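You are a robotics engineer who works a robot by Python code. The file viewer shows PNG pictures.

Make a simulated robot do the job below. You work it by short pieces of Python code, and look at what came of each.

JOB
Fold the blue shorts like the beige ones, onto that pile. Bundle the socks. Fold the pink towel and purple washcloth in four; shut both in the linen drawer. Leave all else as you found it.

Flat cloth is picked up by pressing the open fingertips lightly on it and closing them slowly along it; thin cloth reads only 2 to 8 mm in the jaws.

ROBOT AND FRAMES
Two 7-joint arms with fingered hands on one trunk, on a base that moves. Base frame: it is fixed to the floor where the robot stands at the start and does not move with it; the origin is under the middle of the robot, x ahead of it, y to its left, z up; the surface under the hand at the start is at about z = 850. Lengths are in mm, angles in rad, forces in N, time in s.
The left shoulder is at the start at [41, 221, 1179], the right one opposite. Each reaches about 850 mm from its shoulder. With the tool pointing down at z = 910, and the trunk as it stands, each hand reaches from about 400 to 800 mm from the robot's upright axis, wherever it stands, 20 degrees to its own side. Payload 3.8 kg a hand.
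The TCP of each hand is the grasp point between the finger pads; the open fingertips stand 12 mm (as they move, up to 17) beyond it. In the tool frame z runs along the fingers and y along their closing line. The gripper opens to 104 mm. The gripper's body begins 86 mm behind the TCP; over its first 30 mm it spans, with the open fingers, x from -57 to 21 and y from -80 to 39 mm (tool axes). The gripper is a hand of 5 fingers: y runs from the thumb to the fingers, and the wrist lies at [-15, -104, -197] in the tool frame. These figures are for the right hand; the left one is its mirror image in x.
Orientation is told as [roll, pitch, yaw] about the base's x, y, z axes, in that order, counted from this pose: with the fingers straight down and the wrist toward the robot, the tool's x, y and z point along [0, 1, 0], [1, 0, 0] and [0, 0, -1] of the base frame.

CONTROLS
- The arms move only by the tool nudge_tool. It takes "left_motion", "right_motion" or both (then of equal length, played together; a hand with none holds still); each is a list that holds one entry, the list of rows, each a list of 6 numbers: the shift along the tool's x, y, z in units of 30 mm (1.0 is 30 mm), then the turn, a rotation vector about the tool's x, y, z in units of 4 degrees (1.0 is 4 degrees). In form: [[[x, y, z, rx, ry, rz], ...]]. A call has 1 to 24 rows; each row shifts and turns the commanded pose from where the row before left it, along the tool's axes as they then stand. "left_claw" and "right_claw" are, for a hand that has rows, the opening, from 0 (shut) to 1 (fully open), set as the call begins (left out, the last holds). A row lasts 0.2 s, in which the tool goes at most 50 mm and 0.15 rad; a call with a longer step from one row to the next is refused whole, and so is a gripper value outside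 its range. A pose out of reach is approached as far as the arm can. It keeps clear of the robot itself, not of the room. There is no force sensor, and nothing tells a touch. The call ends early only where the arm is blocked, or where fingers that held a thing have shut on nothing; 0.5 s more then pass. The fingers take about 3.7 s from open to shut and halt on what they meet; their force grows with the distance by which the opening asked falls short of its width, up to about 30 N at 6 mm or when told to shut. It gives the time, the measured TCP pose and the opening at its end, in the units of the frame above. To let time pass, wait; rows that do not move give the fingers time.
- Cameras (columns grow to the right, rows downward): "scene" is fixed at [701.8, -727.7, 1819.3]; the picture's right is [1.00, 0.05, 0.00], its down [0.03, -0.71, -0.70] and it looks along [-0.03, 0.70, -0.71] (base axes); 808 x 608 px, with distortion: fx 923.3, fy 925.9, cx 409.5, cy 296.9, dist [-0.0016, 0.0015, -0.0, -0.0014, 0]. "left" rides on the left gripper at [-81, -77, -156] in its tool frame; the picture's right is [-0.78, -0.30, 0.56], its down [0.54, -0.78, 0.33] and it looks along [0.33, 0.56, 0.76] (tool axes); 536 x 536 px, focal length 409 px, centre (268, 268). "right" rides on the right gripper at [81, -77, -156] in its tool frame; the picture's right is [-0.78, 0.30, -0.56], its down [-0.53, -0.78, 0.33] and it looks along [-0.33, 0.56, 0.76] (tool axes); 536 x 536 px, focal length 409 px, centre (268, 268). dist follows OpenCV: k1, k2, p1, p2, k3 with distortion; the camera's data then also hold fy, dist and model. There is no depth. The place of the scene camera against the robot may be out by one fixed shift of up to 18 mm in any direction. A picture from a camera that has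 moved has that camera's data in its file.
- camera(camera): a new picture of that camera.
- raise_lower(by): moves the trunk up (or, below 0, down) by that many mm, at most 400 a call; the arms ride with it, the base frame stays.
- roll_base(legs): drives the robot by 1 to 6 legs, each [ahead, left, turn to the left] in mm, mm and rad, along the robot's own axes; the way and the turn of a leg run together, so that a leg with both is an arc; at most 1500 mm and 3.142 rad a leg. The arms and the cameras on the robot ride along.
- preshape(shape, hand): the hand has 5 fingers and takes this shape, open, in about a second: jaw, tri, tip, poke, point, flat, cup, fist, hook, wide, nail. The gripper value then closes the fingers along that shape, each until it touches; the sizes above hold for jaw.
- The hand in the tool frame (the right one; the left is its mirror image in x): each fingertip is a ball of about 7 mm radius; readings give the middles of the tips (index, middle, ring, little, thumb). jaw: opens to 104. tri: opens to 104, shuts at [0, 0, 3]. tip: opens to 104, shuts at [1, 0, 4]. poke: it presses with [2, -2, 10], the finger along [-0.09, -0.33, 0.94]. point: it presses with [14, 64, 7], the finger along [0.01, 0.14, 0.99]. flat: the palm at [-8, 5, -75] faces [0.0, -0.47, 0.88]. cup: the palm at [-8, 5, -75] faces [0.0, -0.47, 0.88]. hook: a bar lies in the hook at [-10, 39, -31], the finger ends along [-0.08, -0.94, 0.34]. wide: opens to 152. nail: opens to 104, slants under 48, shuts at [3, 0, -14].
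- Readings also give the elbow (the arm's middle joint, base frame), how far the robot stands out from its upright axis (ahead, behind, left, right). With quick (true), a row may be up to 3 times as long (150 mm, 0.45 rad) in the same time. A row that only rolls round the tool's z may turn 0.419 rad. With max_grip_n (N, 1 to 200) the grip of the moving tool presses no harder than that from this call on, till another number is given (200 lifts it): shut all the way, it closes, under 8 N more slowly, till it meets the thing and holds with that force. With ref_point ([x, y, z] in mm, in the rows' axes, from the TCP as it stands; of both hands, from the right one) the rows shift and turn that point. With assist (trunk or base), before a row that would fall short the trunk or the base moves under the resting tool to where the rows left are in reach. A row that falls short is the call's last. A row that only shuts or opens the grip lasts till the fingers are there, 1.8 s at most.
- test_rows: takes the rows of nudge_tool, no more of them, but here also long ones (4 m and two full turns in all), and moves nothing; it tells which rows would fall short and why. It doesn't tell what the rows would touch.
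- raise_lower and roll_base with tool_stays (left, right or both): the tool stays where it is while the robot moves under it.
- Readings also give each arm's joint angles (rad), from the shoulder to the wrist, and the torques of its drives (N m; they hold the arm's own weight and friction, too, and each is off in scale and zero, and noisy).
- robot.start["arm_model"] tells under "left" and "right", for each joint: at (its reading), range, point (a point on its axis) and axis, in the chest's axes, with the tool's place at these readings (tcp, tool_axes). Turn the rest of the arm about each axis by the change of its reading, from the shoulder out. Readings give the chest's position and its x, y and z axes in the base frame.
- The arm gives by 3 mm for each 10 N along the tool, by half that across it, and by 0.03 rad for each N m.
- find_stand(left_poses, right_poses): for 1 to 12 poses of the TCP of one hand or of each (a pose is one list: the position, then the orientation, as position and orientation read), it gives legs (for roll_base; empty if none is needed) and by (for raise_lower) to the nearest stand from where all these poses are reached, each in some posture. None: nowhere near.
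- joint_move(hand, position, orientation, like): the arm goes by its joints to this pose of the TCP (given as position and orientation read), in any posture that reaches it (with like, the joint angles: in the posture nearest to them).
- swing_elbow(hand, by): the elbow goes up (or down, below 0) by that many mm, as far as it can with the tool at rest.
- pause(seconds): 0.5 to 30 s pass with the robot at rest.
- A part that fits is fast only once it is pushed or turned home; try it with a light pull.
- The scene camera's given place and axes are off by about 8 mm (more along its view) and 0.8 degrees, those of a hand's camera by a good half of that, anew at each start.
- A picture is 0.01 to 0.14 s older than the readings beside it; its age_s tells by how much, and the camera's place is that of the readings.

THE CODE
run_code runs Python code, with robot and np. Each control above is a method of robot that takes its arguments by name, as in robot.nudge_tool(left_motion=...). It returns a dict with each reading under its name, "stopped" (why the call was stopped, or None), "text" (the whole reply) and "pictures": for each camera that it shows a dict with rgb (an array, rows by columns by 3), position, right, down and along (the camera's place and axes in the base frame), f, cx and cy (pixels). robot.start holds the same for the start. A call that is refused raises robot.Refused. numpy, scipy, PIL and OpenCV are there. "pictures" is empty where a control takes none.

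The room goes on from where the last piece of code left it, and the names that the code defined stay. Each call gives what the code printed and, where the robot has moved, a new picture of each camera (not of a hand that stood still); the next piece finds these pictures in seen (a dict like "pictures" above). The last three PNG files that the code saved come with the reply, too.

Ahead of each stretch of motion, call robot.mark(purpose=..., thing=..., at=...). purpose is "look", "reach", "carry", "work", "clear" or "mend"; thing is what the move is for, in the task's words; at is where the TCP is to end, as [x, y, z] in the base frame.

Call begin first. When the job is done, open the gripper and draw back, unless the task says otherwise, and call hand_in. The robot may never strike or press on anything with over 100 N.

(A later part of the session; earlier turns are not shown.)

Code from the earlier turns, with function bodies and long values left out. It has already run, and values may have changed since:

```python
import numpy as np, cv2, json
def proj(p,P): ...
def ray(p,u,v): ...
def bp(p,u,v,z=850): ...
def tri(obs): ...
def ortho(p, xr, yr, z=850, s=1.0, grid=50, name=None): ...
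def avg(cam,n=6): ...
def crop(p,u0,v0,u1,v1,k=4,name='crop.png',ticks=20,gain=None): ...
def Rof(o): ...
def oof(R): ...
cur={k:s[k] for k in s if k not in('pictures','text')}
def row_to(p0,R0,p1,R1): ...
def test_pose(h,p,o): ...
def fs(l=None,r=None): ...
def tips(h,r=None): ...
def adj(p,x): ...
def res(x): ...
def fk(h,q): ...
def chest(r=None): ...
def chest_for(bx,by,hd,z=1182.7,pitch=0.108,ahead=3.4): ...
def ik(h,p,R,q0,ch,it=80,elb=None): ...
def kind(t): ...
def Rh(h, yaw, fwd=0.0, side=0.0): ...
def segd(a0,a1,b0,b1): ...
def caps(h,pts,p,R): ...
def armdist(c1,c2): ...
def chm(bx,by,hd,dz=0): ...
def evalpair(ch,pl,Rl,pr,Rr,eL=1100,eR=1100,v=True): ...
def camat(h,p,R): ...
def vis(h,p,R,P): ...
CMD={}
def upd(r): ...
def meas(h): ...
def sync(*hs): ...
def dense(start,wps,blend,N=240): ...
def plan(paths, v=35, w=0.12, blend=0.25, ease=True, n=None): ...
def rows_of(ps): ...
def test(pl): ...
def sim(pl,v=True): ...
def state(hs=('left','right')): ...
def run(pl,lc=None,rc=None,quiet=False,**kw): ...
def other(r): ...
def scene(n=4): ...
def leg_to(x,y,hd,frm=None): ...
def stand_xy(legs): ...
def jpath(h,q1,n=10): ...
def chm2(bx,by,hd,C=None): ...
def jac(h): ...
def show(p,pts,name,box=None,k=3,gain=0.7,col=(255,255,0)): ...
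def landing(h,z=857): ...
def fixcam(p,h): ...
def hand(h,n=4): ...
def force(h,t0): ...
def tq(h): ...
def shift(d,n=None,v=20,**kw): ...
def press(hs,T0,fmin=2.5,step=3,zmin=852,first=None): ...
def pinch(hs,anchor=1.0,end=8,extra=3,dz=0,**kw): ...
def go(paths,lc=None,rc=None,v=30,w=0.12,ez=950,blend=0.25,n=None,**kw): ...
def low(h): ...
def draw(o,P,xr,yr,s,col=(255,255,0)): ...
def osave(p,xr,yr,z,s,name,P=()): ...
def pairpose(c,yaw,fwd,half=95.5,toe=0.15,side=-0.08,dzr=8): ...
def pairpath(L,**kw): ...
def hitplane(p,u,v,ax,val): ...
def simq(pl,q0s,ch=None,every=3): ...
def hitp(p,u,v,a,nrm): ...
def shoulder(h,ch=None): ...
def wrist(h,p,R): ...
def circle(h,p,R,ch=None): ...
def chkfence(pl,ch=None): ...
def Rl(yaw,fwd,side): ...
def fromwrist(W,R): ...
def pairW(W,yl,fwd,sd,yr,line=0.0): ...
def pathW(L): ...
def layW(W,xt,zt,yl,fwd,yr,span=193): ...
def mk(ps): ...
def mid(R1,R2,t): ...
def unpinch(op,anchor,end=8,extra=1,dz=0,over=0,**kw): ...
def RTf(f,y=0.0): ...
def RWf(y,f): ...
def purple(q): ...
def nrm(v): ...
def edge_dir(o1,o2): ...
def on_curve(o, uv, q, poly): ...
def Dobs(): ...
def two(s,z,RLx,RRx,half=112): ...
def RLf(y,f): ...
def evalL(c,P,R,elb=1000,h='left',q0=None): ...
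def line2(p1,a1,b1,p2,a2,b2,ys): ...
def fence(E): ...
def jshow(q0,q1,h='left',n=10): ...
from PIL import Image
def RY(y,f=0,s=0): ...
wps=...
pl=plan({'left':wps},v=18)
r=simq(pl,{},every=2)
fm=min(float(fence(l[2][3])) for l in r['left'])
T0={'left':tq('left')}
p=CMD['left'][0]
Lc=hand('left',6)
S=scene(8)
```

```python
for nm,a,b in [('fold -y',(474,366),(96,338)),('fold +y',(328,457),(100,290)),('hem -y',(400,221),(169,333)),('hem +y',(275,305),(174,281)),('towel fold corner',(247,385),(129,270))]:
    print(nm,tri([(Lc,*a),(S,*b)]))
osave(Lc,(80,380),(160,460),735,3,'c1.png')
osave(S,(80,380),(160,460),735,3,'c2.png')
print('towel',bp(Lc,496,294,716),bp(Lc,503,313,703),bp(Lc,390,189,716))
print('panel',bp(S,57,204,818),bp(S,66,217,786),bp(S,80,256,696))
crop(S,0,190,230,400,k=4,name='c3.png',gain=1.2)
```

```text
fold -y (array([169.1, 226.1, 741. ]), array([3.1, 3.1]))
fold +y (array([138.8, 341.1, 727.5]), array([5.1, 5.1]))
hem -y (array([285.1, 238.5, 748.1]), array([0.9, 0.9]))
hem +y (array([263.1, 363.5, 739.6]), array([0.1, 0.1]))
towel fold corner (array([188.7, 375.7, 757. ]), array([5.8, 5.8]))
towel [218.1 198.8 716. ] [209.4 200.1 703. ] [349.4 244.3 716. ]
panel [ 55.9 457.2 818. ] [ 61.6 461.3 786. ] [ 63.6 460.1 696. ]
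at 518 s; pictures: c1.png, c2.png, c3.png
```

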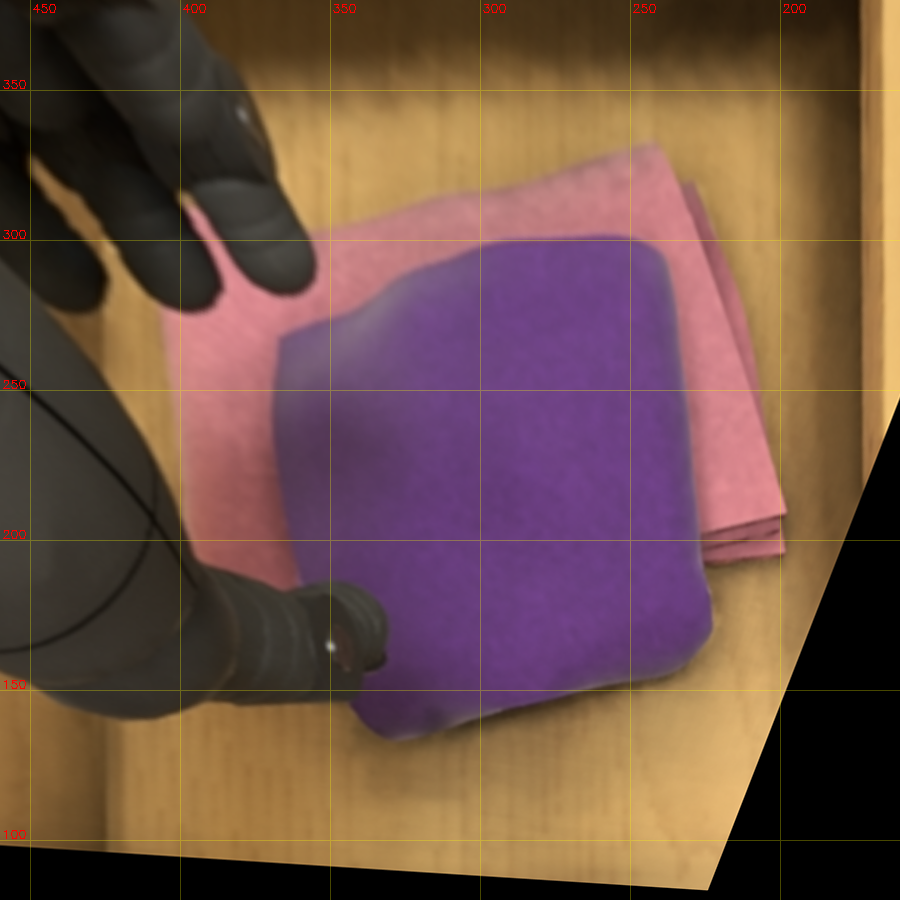

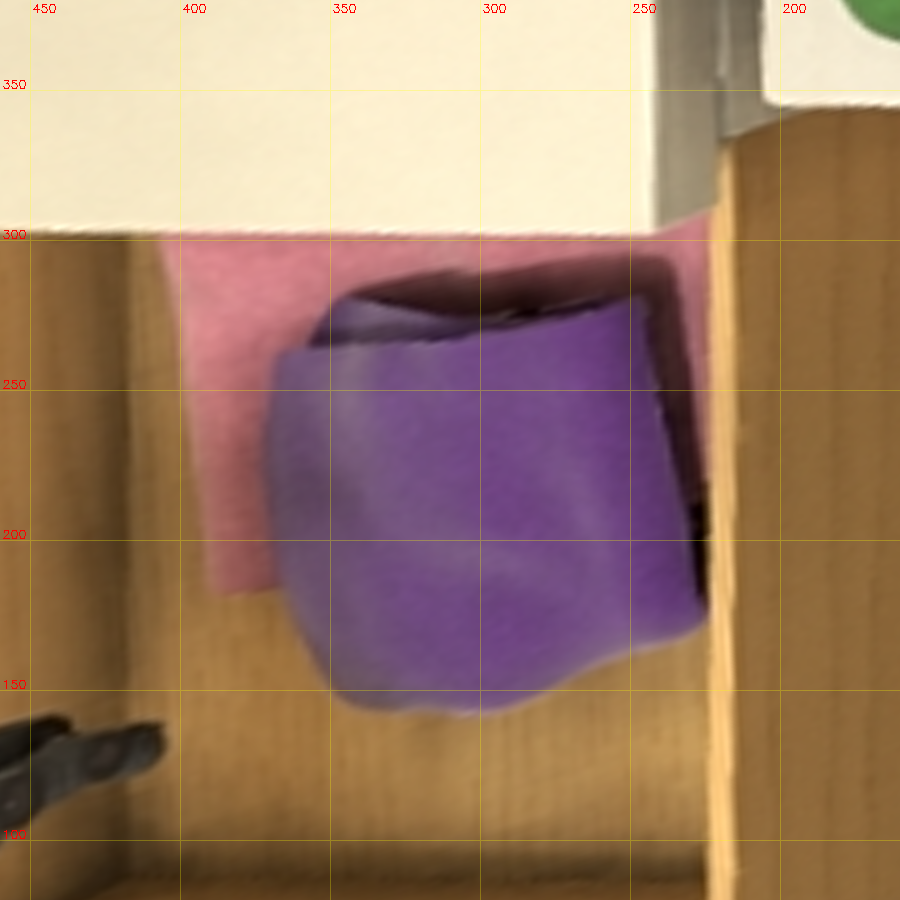

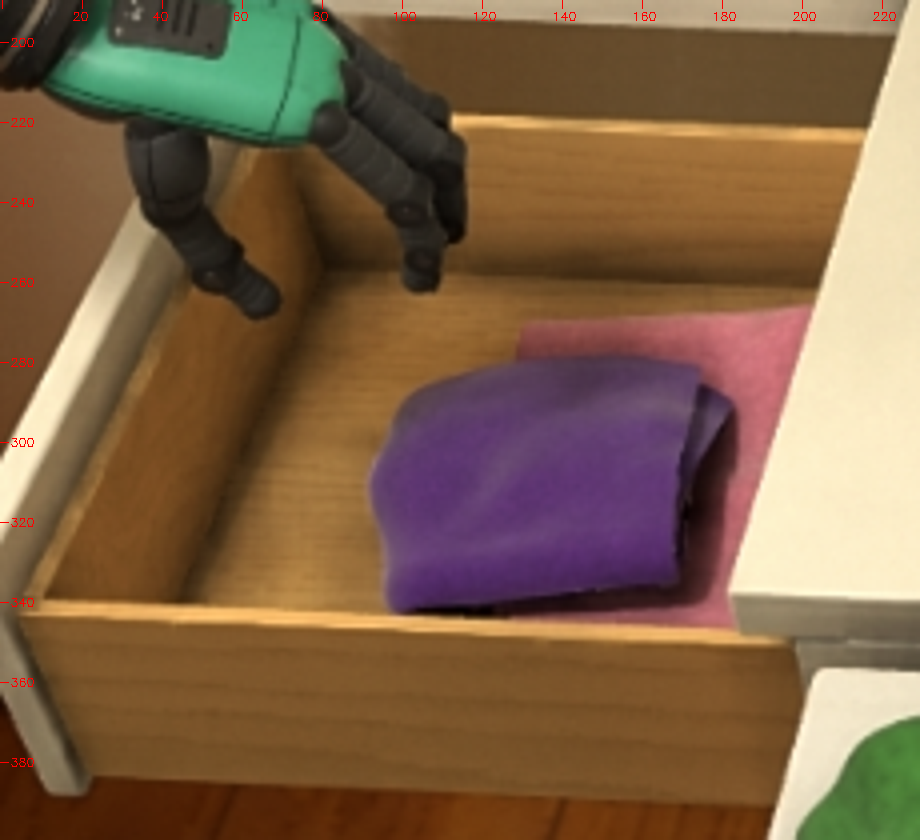

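```python
RP0=Rh('left',0.85,0.3,0);RP1=Rh('left',0.2,0.5,0)
wps=[(np.array([70,315,868.]),Rh('left',0.6,0.22,0)),(np.array([-8,325,858.]),RP0),(np.array([-10,325,797.]),RP0)]
pl=plan({'left':wps},v=28)
r=simq(pl,{},every=2)
print('fence el/wr',[(round(float(fence(l[2][3]))),round(float(fence(l[2][5])))) for l in r['left']])
test(pl)
keep=CMD['left'];CMD['left']=wps[-1]
w2=[(np.array([130,318,793.]),Rh('left',0.55,0.4,0)),(np.array([285,305,788.]),RP1)]
pl2=plan({'left':w2},v=25);CMD['left']=keep
r2=simq(pl2,{'left':r['left'][-1][0]},every=2)
print('fence el/wr',[(round(float(fence(l[2][3]))),round(float(fence(l[2][5])))) for l in r2['left']])
FT=np.array(cur['left_fingertips'])
for p,R in wps+w2: print((p+FT@R.T).round().tolist(),'cam',(p+R@np.array([-81,-77,-156])).round())
```

```text
left 0 [165. 283. 858.] e0 [-0.55  1.1   0.54  2.15  1.27 -0.81 -0.15] elb [-272.  145. 1039.] ext 349
left 2 [134. 293. 861.] e0 [-0.63  0.95  0.66  2.21  1.17 -0.85 -0.1 ] elb [-291.  110. 1021.] ext 333
left 4 [ 87. 309. 866.] e0 [-0.72  0.76  0.79  2.28  1.06 -0.87 -0.02] elb [-309.   58. 1004.] ext 313
left 6 [ 38. 319. 864.] e0 [-0.79  0.57  0.88  2.33  0.98 -0.83  0.  ] elb [-320.    4.  994.] ext 300
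left 8 [ -4. 324. 851.] e0 [-0.84  0.42  0.9   2.34  0.93 -0.75 -0.01] elb [-321.  -43.  989.] ext 298
left 10 [-10. 325. 808.] e0 [-0.82  0.38  0.8   2.26  0.88 -0.64 -0.06] elb [-315.  -52.  981.] ext 320
left 11 [-10. 325. 797.] e0 [-0.82  0.38  0.78  2.23  0.87 -0.62 -0.08] elb [-314.  -53.  979.] ext 327
fence el/wr [(160, 222), (172, 211), (195, 192), (222, 172), (247, 153), (273, 137), (301, 124), (328, 114), (348, 110), (355, 109), (357, 108), (358, 108)]
11 rows: every row is in reach
left 0 [-10. 325. 797.] e0 [-0.82  0.38  0.78  2.23  0.87 -0.62 -0.08] elb [-314.  -53.  979.] ext 327
left 2 [ 20. 323. 796.] e0 [-0.77  0.42  0.72  2.22  0.86 -0.6  -0.09] elb [-309.  -37.  972.] ext 330
left 4 [ 67. 321. 795.] e0 [-0.69  0.5   0.62  2.19  0.86 -0.58 -0.11] elb [-299.  -10.  962.] ext 339
left 6 [114. 319. 793.] e0 [-0.59  0.58  0.51  2.14  0.87 -0.56 -0.14] elb [-285.   21.  954.] ext 352
left 8 [161. 315. 792.] e0 [-0.47  0.67  0.38  2.06  0.91 -0.52 -0.18] elb [-268.   54.  949.] ext 370
left 10 [208. 311. 790.] e0 [-0.32  0.76  0.22  1.97  1.   -0.47 -0.24] elb [-246.   90.  950.] ext 392
left 12 [255. 308. 789.] e0 [-0.13  0.84  0.03  1.86  1.13 -0.42 -0.36] elb [-217.  124.  952.] ext 419
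left 14 [285. 305. 788.] e0 [ 0.01  0.85 -0.1   1.78  1.26 -0.4  -0.49] elb [-194.  140.  952.] ext 438
fence el/wr [(358, 108), (353, 111), (342, 118), (329, 128), (315, 139), (300, 151), (284, 164), (268, 179), (251, 194), (233, 210), (215, 226), (198, 244), (181, 262), (170, 279), (165, 287)]
[[99.0, 328.0, 871.0], [88.0, 342.0, 871.0], [80.0, 356.0, 875.0], [72.0, 367.0, 887.0], [45.0, 298.0, 858.0]] cam [  26.  186. 1003.]
[[17.0, 344.0, 863.0], [3.0, 355.0, 863.0], [-9.0, 367.0, 868.0], [-20.0, 374.0, 879.0], [-27.0, 303.0, 846.0]] cam [-26. 182. 984.]
[[15.0, 344.0, 802.0], [1.0, 355.0, 802.0], [-11.0, 367.0, 807.0], [-22.0, 374.0, 818.0], [-29.0, 303.0, 785.0]] cam [-28. 182. 923.]
[[159.0, 329.0, 801.0], [149.0, 343.0, 801.0], [141.0, 358.0, 806.0], [131.0, 367.0, 817.0], [106.0, 303.0, 778.0]] cam [ 60. 180. 907.]
[[314.0, 305.0, 799.0], [310.0, 322.0, 799.0], [307.0, 338.0, 804.0], [301.0, 350.0, 815.0], [259.0, 300.0, 770.0]] cam [162. 197. 888.]
at 518 s; pictures: scene
```

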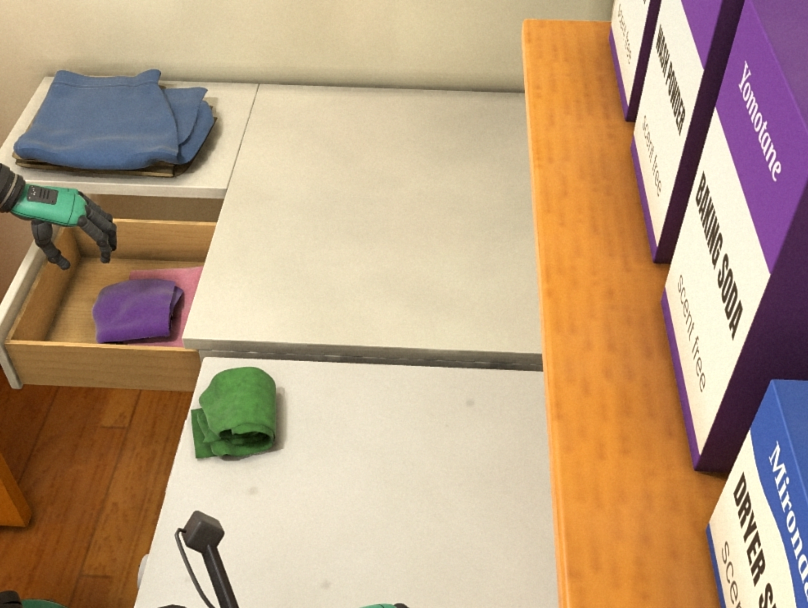

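```python
robot.mark(purpose='reach',thing='linen drawer front',at=[-4,322,797])
wps=[(np.array([72,312,868.]),Rh('left',0.6,0.22,0)),(np.array([-6,322,858.]),RP0),(np.array([-6,322,797.]),RP0)]
go({'left':wps},v=28,ez=860)
print(tips('left').round())
```

```text
left maxerr 0 min elbow z 978 end q [-0.81  0.37  0.77  2.25  0.85 -0.62 -0.06] elbow [-313.  -54.  978.] ext 324
11 rows: every row is in reach
left [ -6.3 322.5 796.4] d [-0.3  0.5 -0.6] ang 0.006 gap 48.2 q [-0.81  0.37  0.76  2.24  0.85 -0.61 -0.06] elb [-313.  -55.  978.]
t 520.7 base [10.9, -252.8, 0.603] chest [18.8, -246.3, 1154.2] trunk [-226.0, 230.0]
[[ 18. 342. 802.]
 [  5. 353. 802.]
 [ -7. 364. 806.]
 [-18. 372. 818.]
 [-25. 300. 784.]]
at 521 s; pictures: scene, left
```

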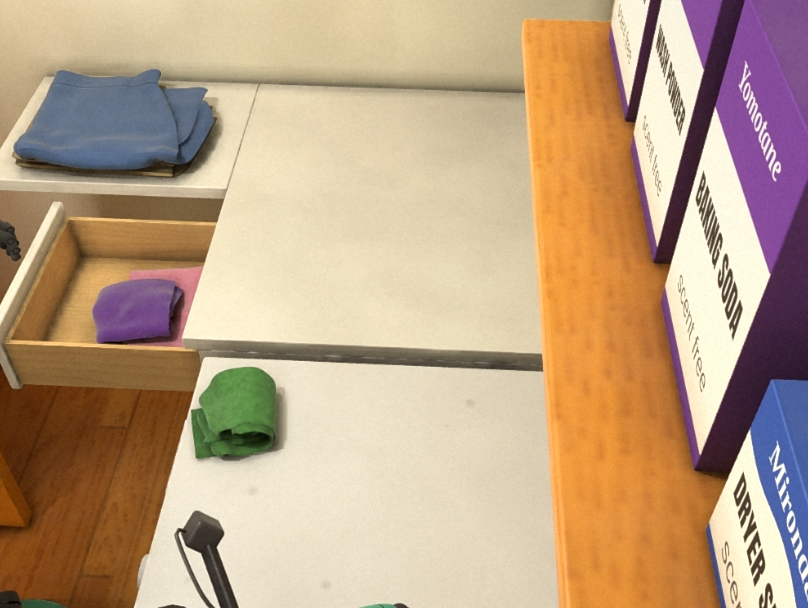

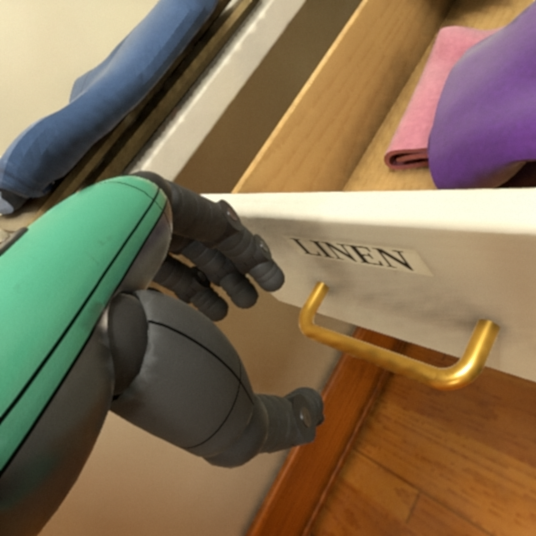

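```python
Lc=hand('left',8)
crop(Lc,340,0,536,210,k=5,name='c1.png',ticks=20)
for P in [(263,363,740),(138,341,727),(169,226,741),(285,238,748),(200,330,750),(200,330,765),(200,300,765),(180,340,750),(160,340,740),(150,330,700),(185,410,700),(185,410,718)]:
    print(P,proj(Lc,P)[0].round())
```

```text
(263, 363, 740) [461.  55.]
(138, 341, 727) [428. 190.]
(169, 226, 741) [669. 114.]
(285, 238, 748) [694. -49.]
(200, 330, 750) [467.  95.]
(200, 330, 765) [459.  77.]
(200, 300, 765) [508.  65.]
(180, 340, 750) [441. 119.]
(160, 340, 740) [435. 152.]
(150, 330, 700) [464. 202.]
(185, 410, 700) [391. 170.]
(185, 410, 718) [382. 155.]
at 521 s; pictures: c1.png
```

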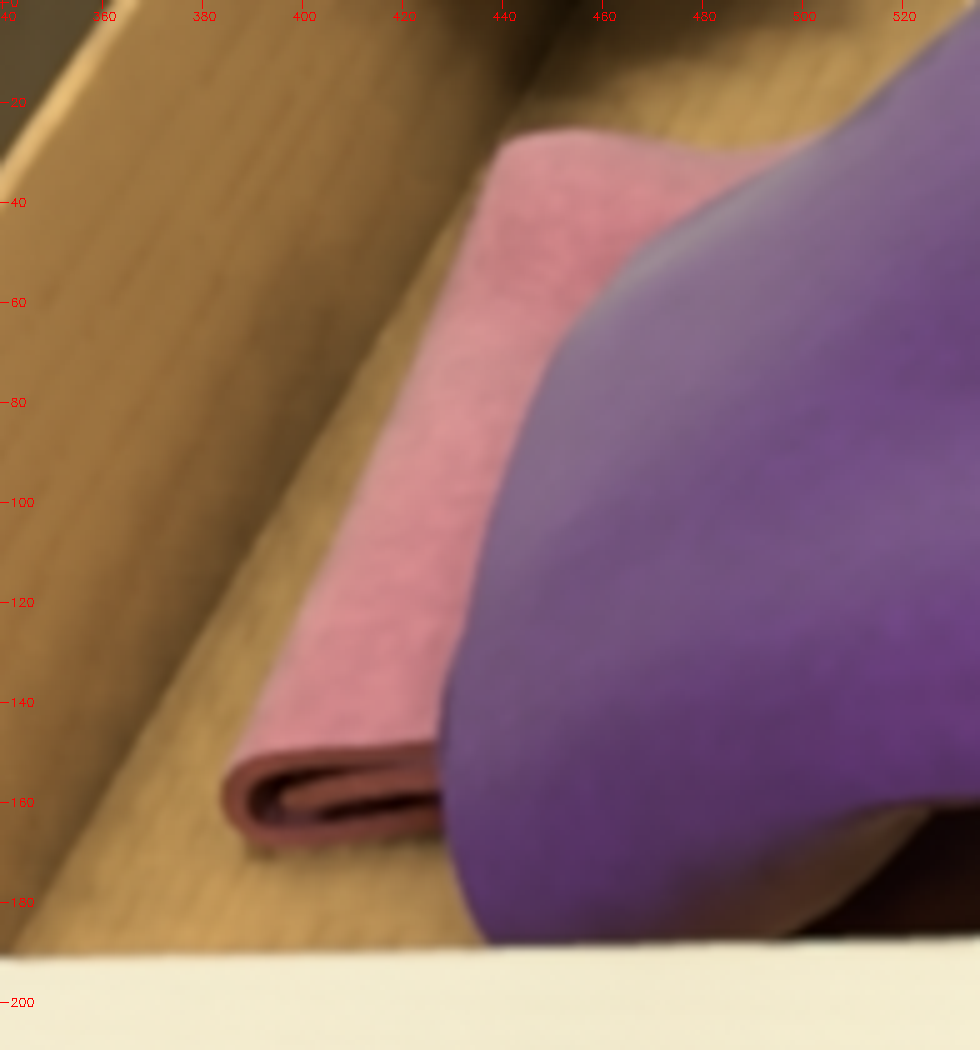

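```python
robot.mark(purpose='work',thing='shut the linen drawer',at=[305,305,788])
w2=[(np.array([130,316,793.]),Rh('left',0.55,0.4,0)),(np.array([287,305,788.]),RP1)]
pl=plan({'left':w2},v=18)
if test(pl):
    run(pl)
    print(tips('left').round())
    T0={'left':tq('left')}
```

```text
18 rows: every row is in reach
left [286.8 305.1 787.7] d [-0.2  0.1 -0.3] ang 0.008 gap 47.4 q [ 0.02  0.85 -0.11  1.78  1.23 -0.4  -0.46] elb [-193.  140.  952.]
t 524.8 base [11.0, -252.8, 0.603] chest [19.0, -246.4, 1154.2] trunk [-226.0, 230.0]
[[316. 305. 799.]
 [312. 322. 799.]
 [309. 338. 803.]
 [302. 350. 815.]
 [261. 300. 770.]]
at 525 s; pictures: scene, left
```

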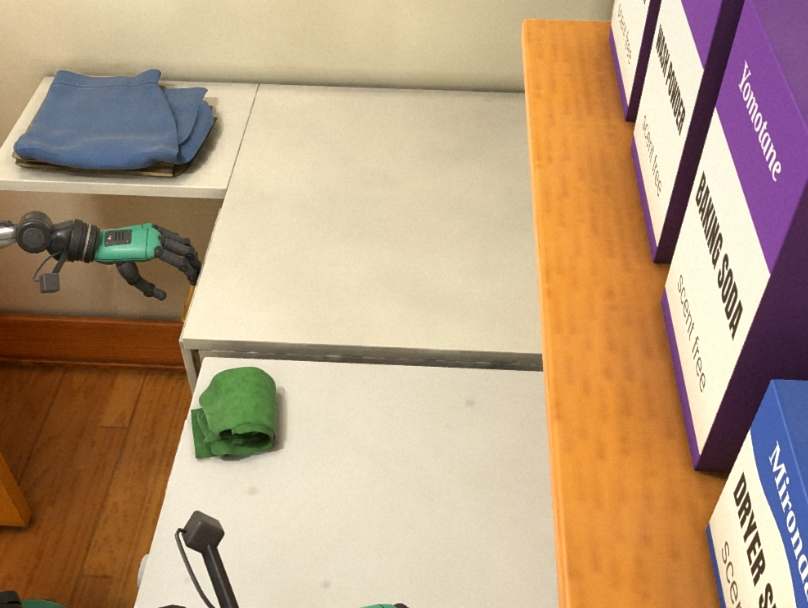

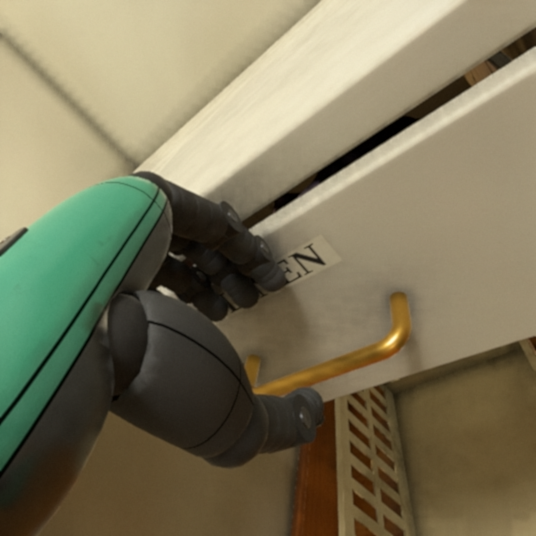

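```python
for st in (11,4,3,3,3,3,3):
    if not shift({'left':[st,0,0]},n=(2 if st>6 else 1),quiet=True): break
    f=force('left',T0['left']);d=meas('left')[0]-CMD['left'][0]
    print(CMD['left'][0].round(),'F',f.round(1),'d',d.round(1),'tip',tips('left')[0].round(1))
    if f[0]<-8 or d[0]<-3.5: break
Lc=hand('left',6)
Image.fromarray(Lc['rgb']).resize((1072,1072),Image.BICUBIC).save('c1.png')
```

```text
[298. 305. 788.] F [-5.6 -1.4  2.4] d [-0.1  0.2  0.4] tip [327.4 305.3 799.6]
[302. 305. 788.] F [-4.3 -0.8  2.1] d [0.2 0.  0.5] tip [331.7 305.1 799.8]
[305. 305. 788.] F [-6.7 -1.   2.7] d [-1.2  0.6  0.4] tip [333.3 305.7 799.7]
[308. 305. 788.] F [-13.6  -3.2   3.9] d [-2.6  0.6  0.9] tip [334.8 305.7 800.4]
at 527 s; pictures: scene, left, c1.png
```

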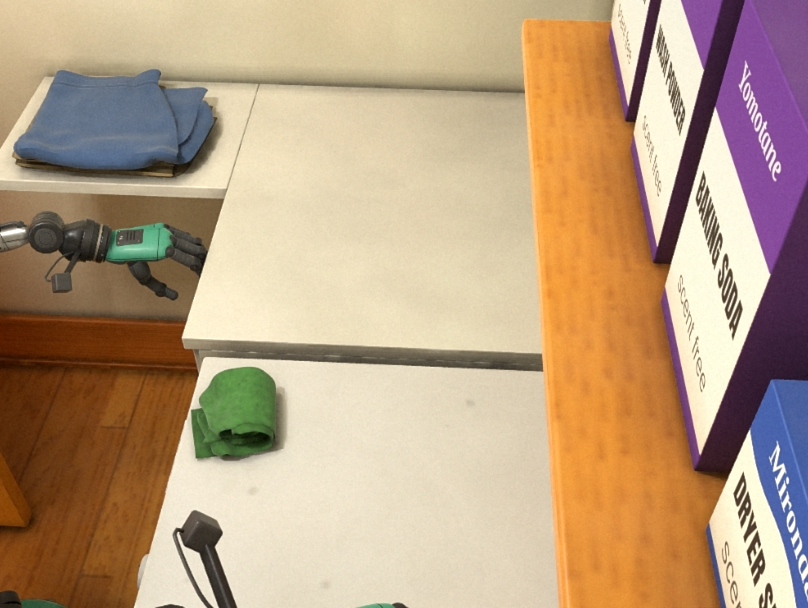

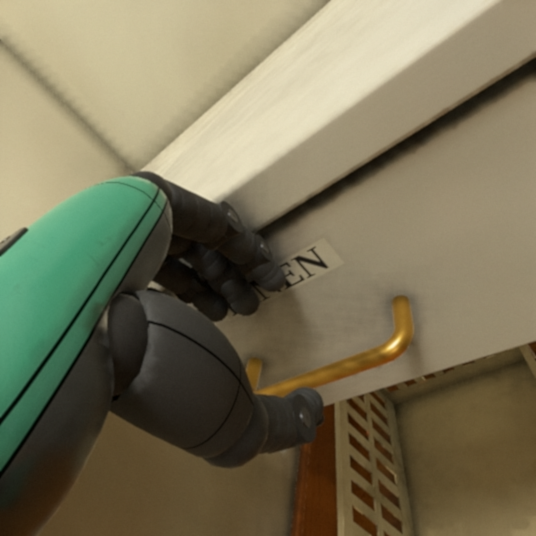

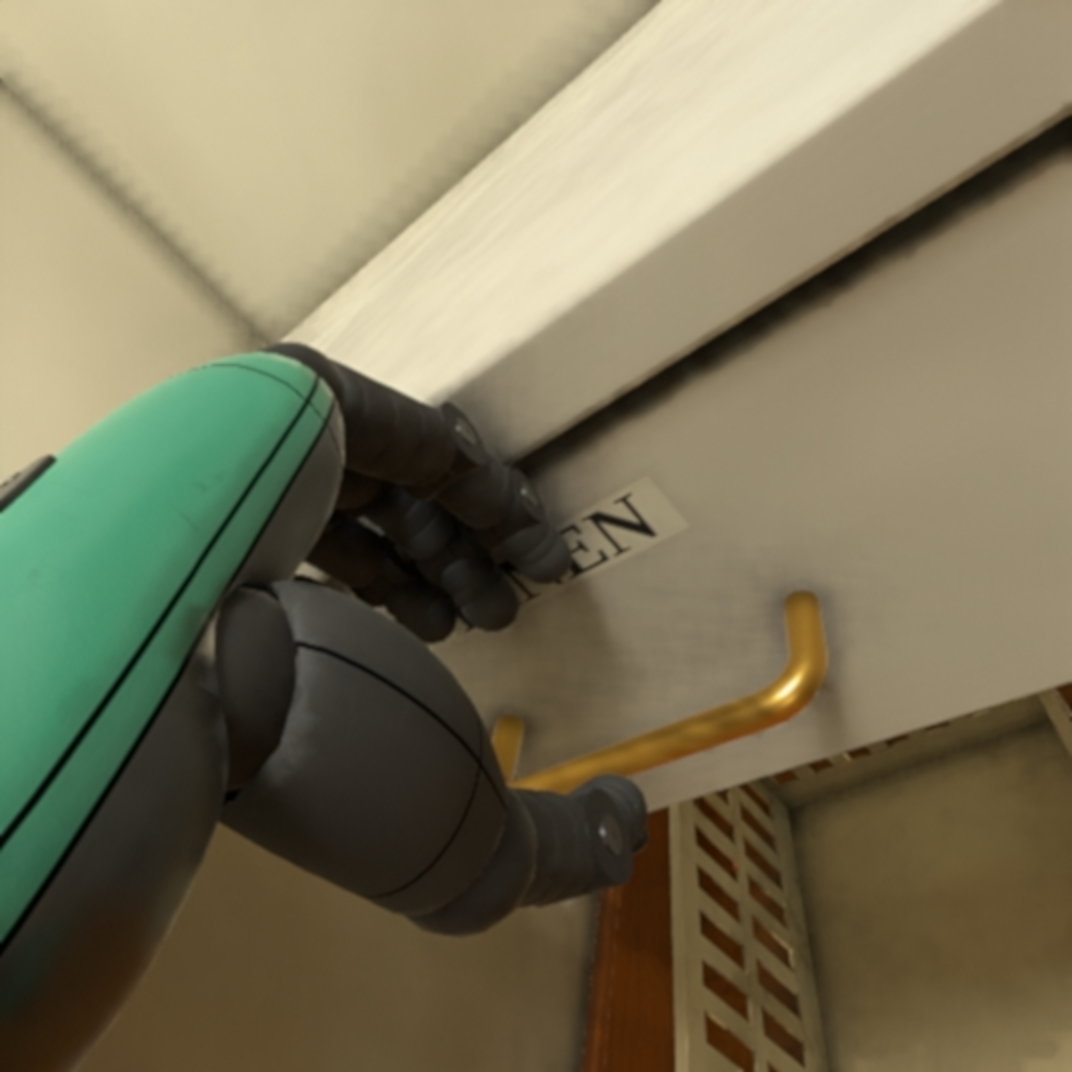

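```python
robot.mark(purpose='clear',thing='linen drawer',at=[225,235,900])
go({'left':[(np.array([262,295,795.]),Rh('left',0.2,0.45,0)),(np.array([225,235,900.]),Rh('left',0.15,0.25,0))]},lc=70,v=25,ez=860)
Lc=hand('left',6);S=scene(8)
Image.fromarray(Lc['rgb']).resize((1072,1072),Image.BICUBIC).save('c1.png')
crop(S,170,345,300,475,k=7,name='c2.png',gain=1.2)
crop(S,0,50,250,200,k=4,name='c3.png',gain=1.2)
```

```text
left maxerr 0 min elbow z 942 end q [-0.24  1.06  0.3   2.26  1.11 -0.88  0.02] elbow [-243.  157. 1012.] ext 320
9 rows: every row is in reach
left [224.2 234.9 900.4] d [-0.8 -0.1  0.4] ang 0.007 gap 69.8 q [-0.26  1.05  0.32  2.27  1.1  -0.87  0.02] elb [-244.  154. 1012.]
t 529.7 base [10.9, -252.8, 0.603] chest [18.8, -246.4, 1154.1] trunk [-226.0, 230.0]
at 530 s; pictures: scene, left, c1.png, c2.png, c3.png
```

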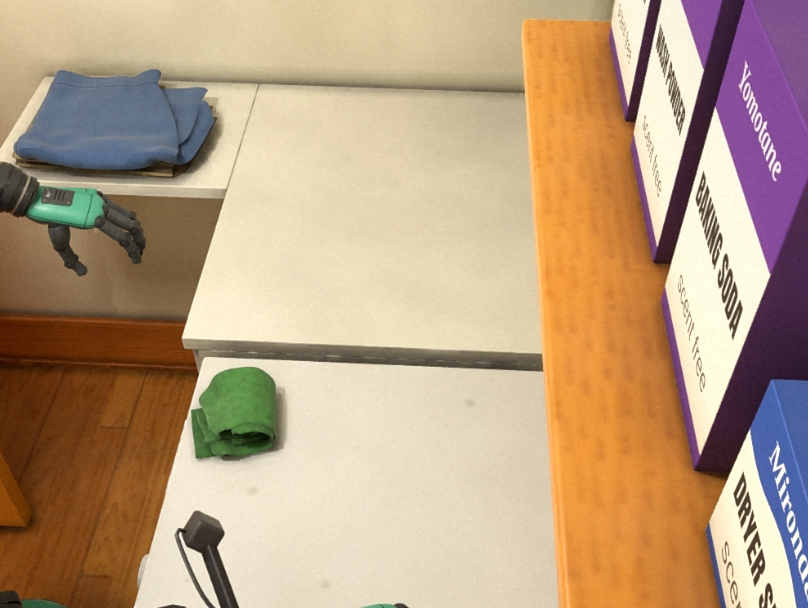

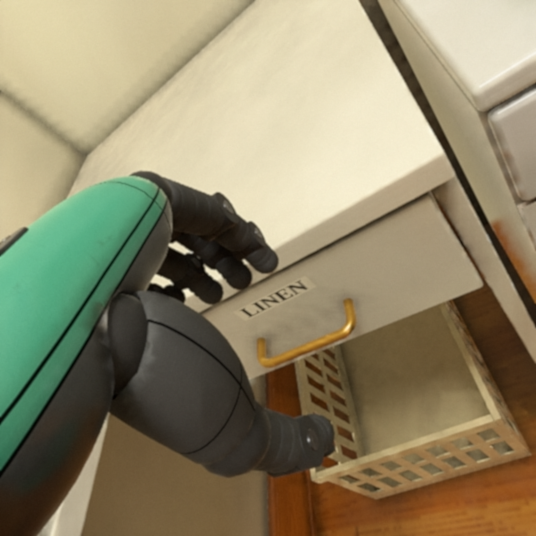

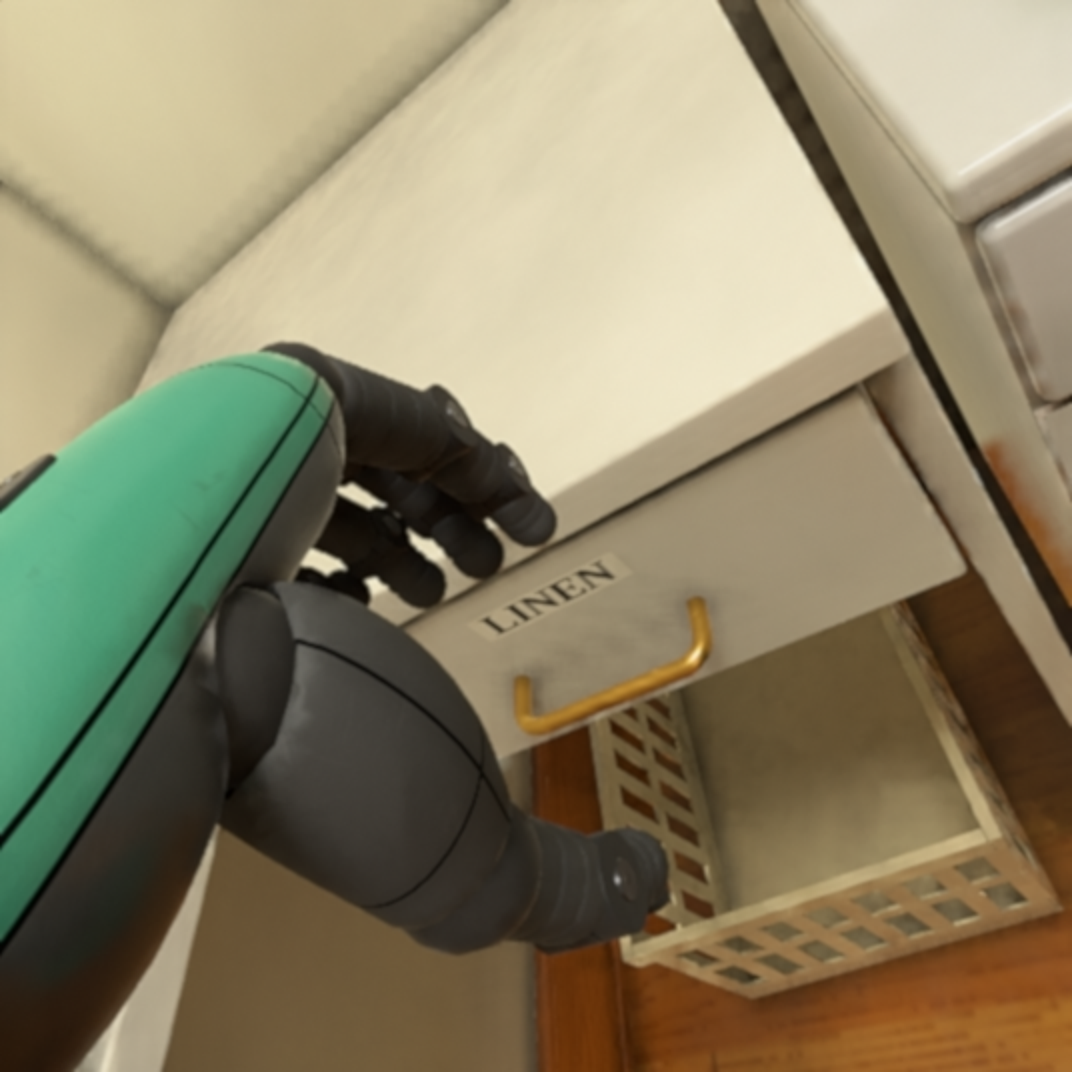

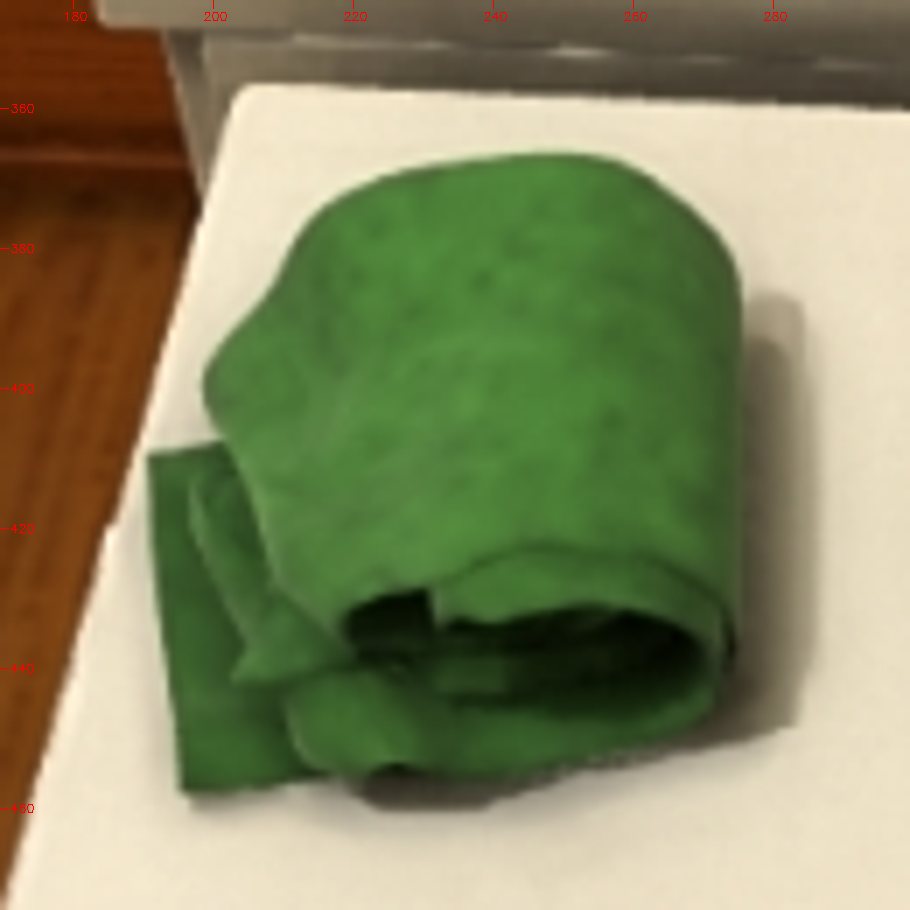

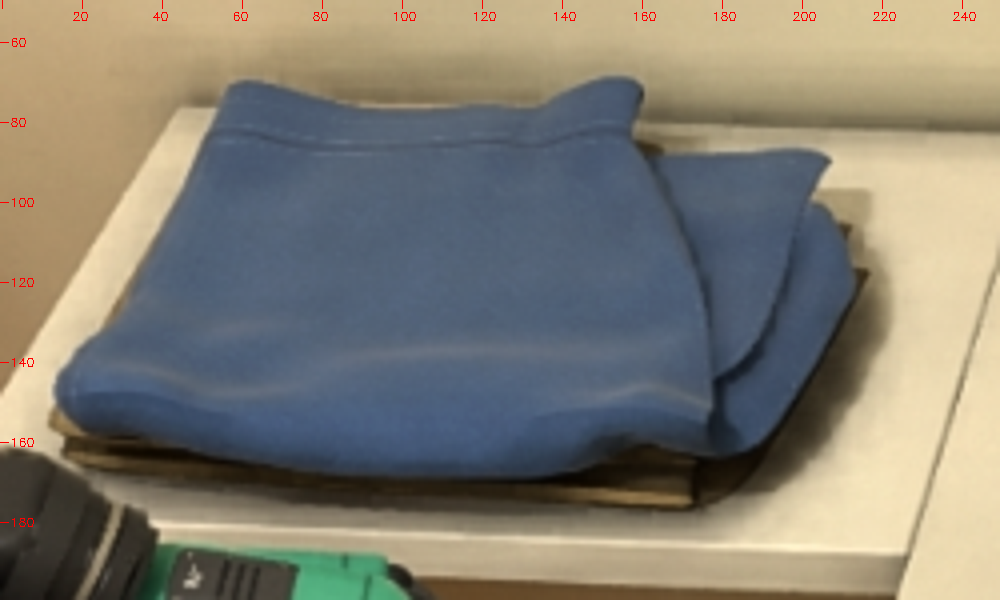

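```python
for uv in [(348,301),(261,341)]:
    d=ray(Lc,*uv);t=(747.5-Lc['position'][2])/d[2];print('post foot',(Lc['position']+t*d).round(1))
state()
```

```text
post foot [345.5 262.5 747.5]
post foot [343.8 364.6 747.5]
left [224.2 234.9 900.4] d [-0.8 -0.1  0.4] ang 0.007 gap 69.8 q [-0.26  1.05  0.32  2.27  1.1  -0.87  0.02] elb [-244.  154. 1012.]
right [ 681.2 -399.6 1058.9] d [ 0.1 -0.1 -0.3] ang 0.000 gap 33.6 q [ 1.57  1.87 -1.24  2.    1.35 -0.89  0.56] elb [ 292. -675. 1167.]
t 529.7 base [10.9, -252.8, 0.603] chest [18.8, -246.4, 1154.1] trunk [-226.0, 230.0]
at 530 s; pictures: none, as the robot has not moved
```

Request:
hand_in()

```text
Handed in.
```

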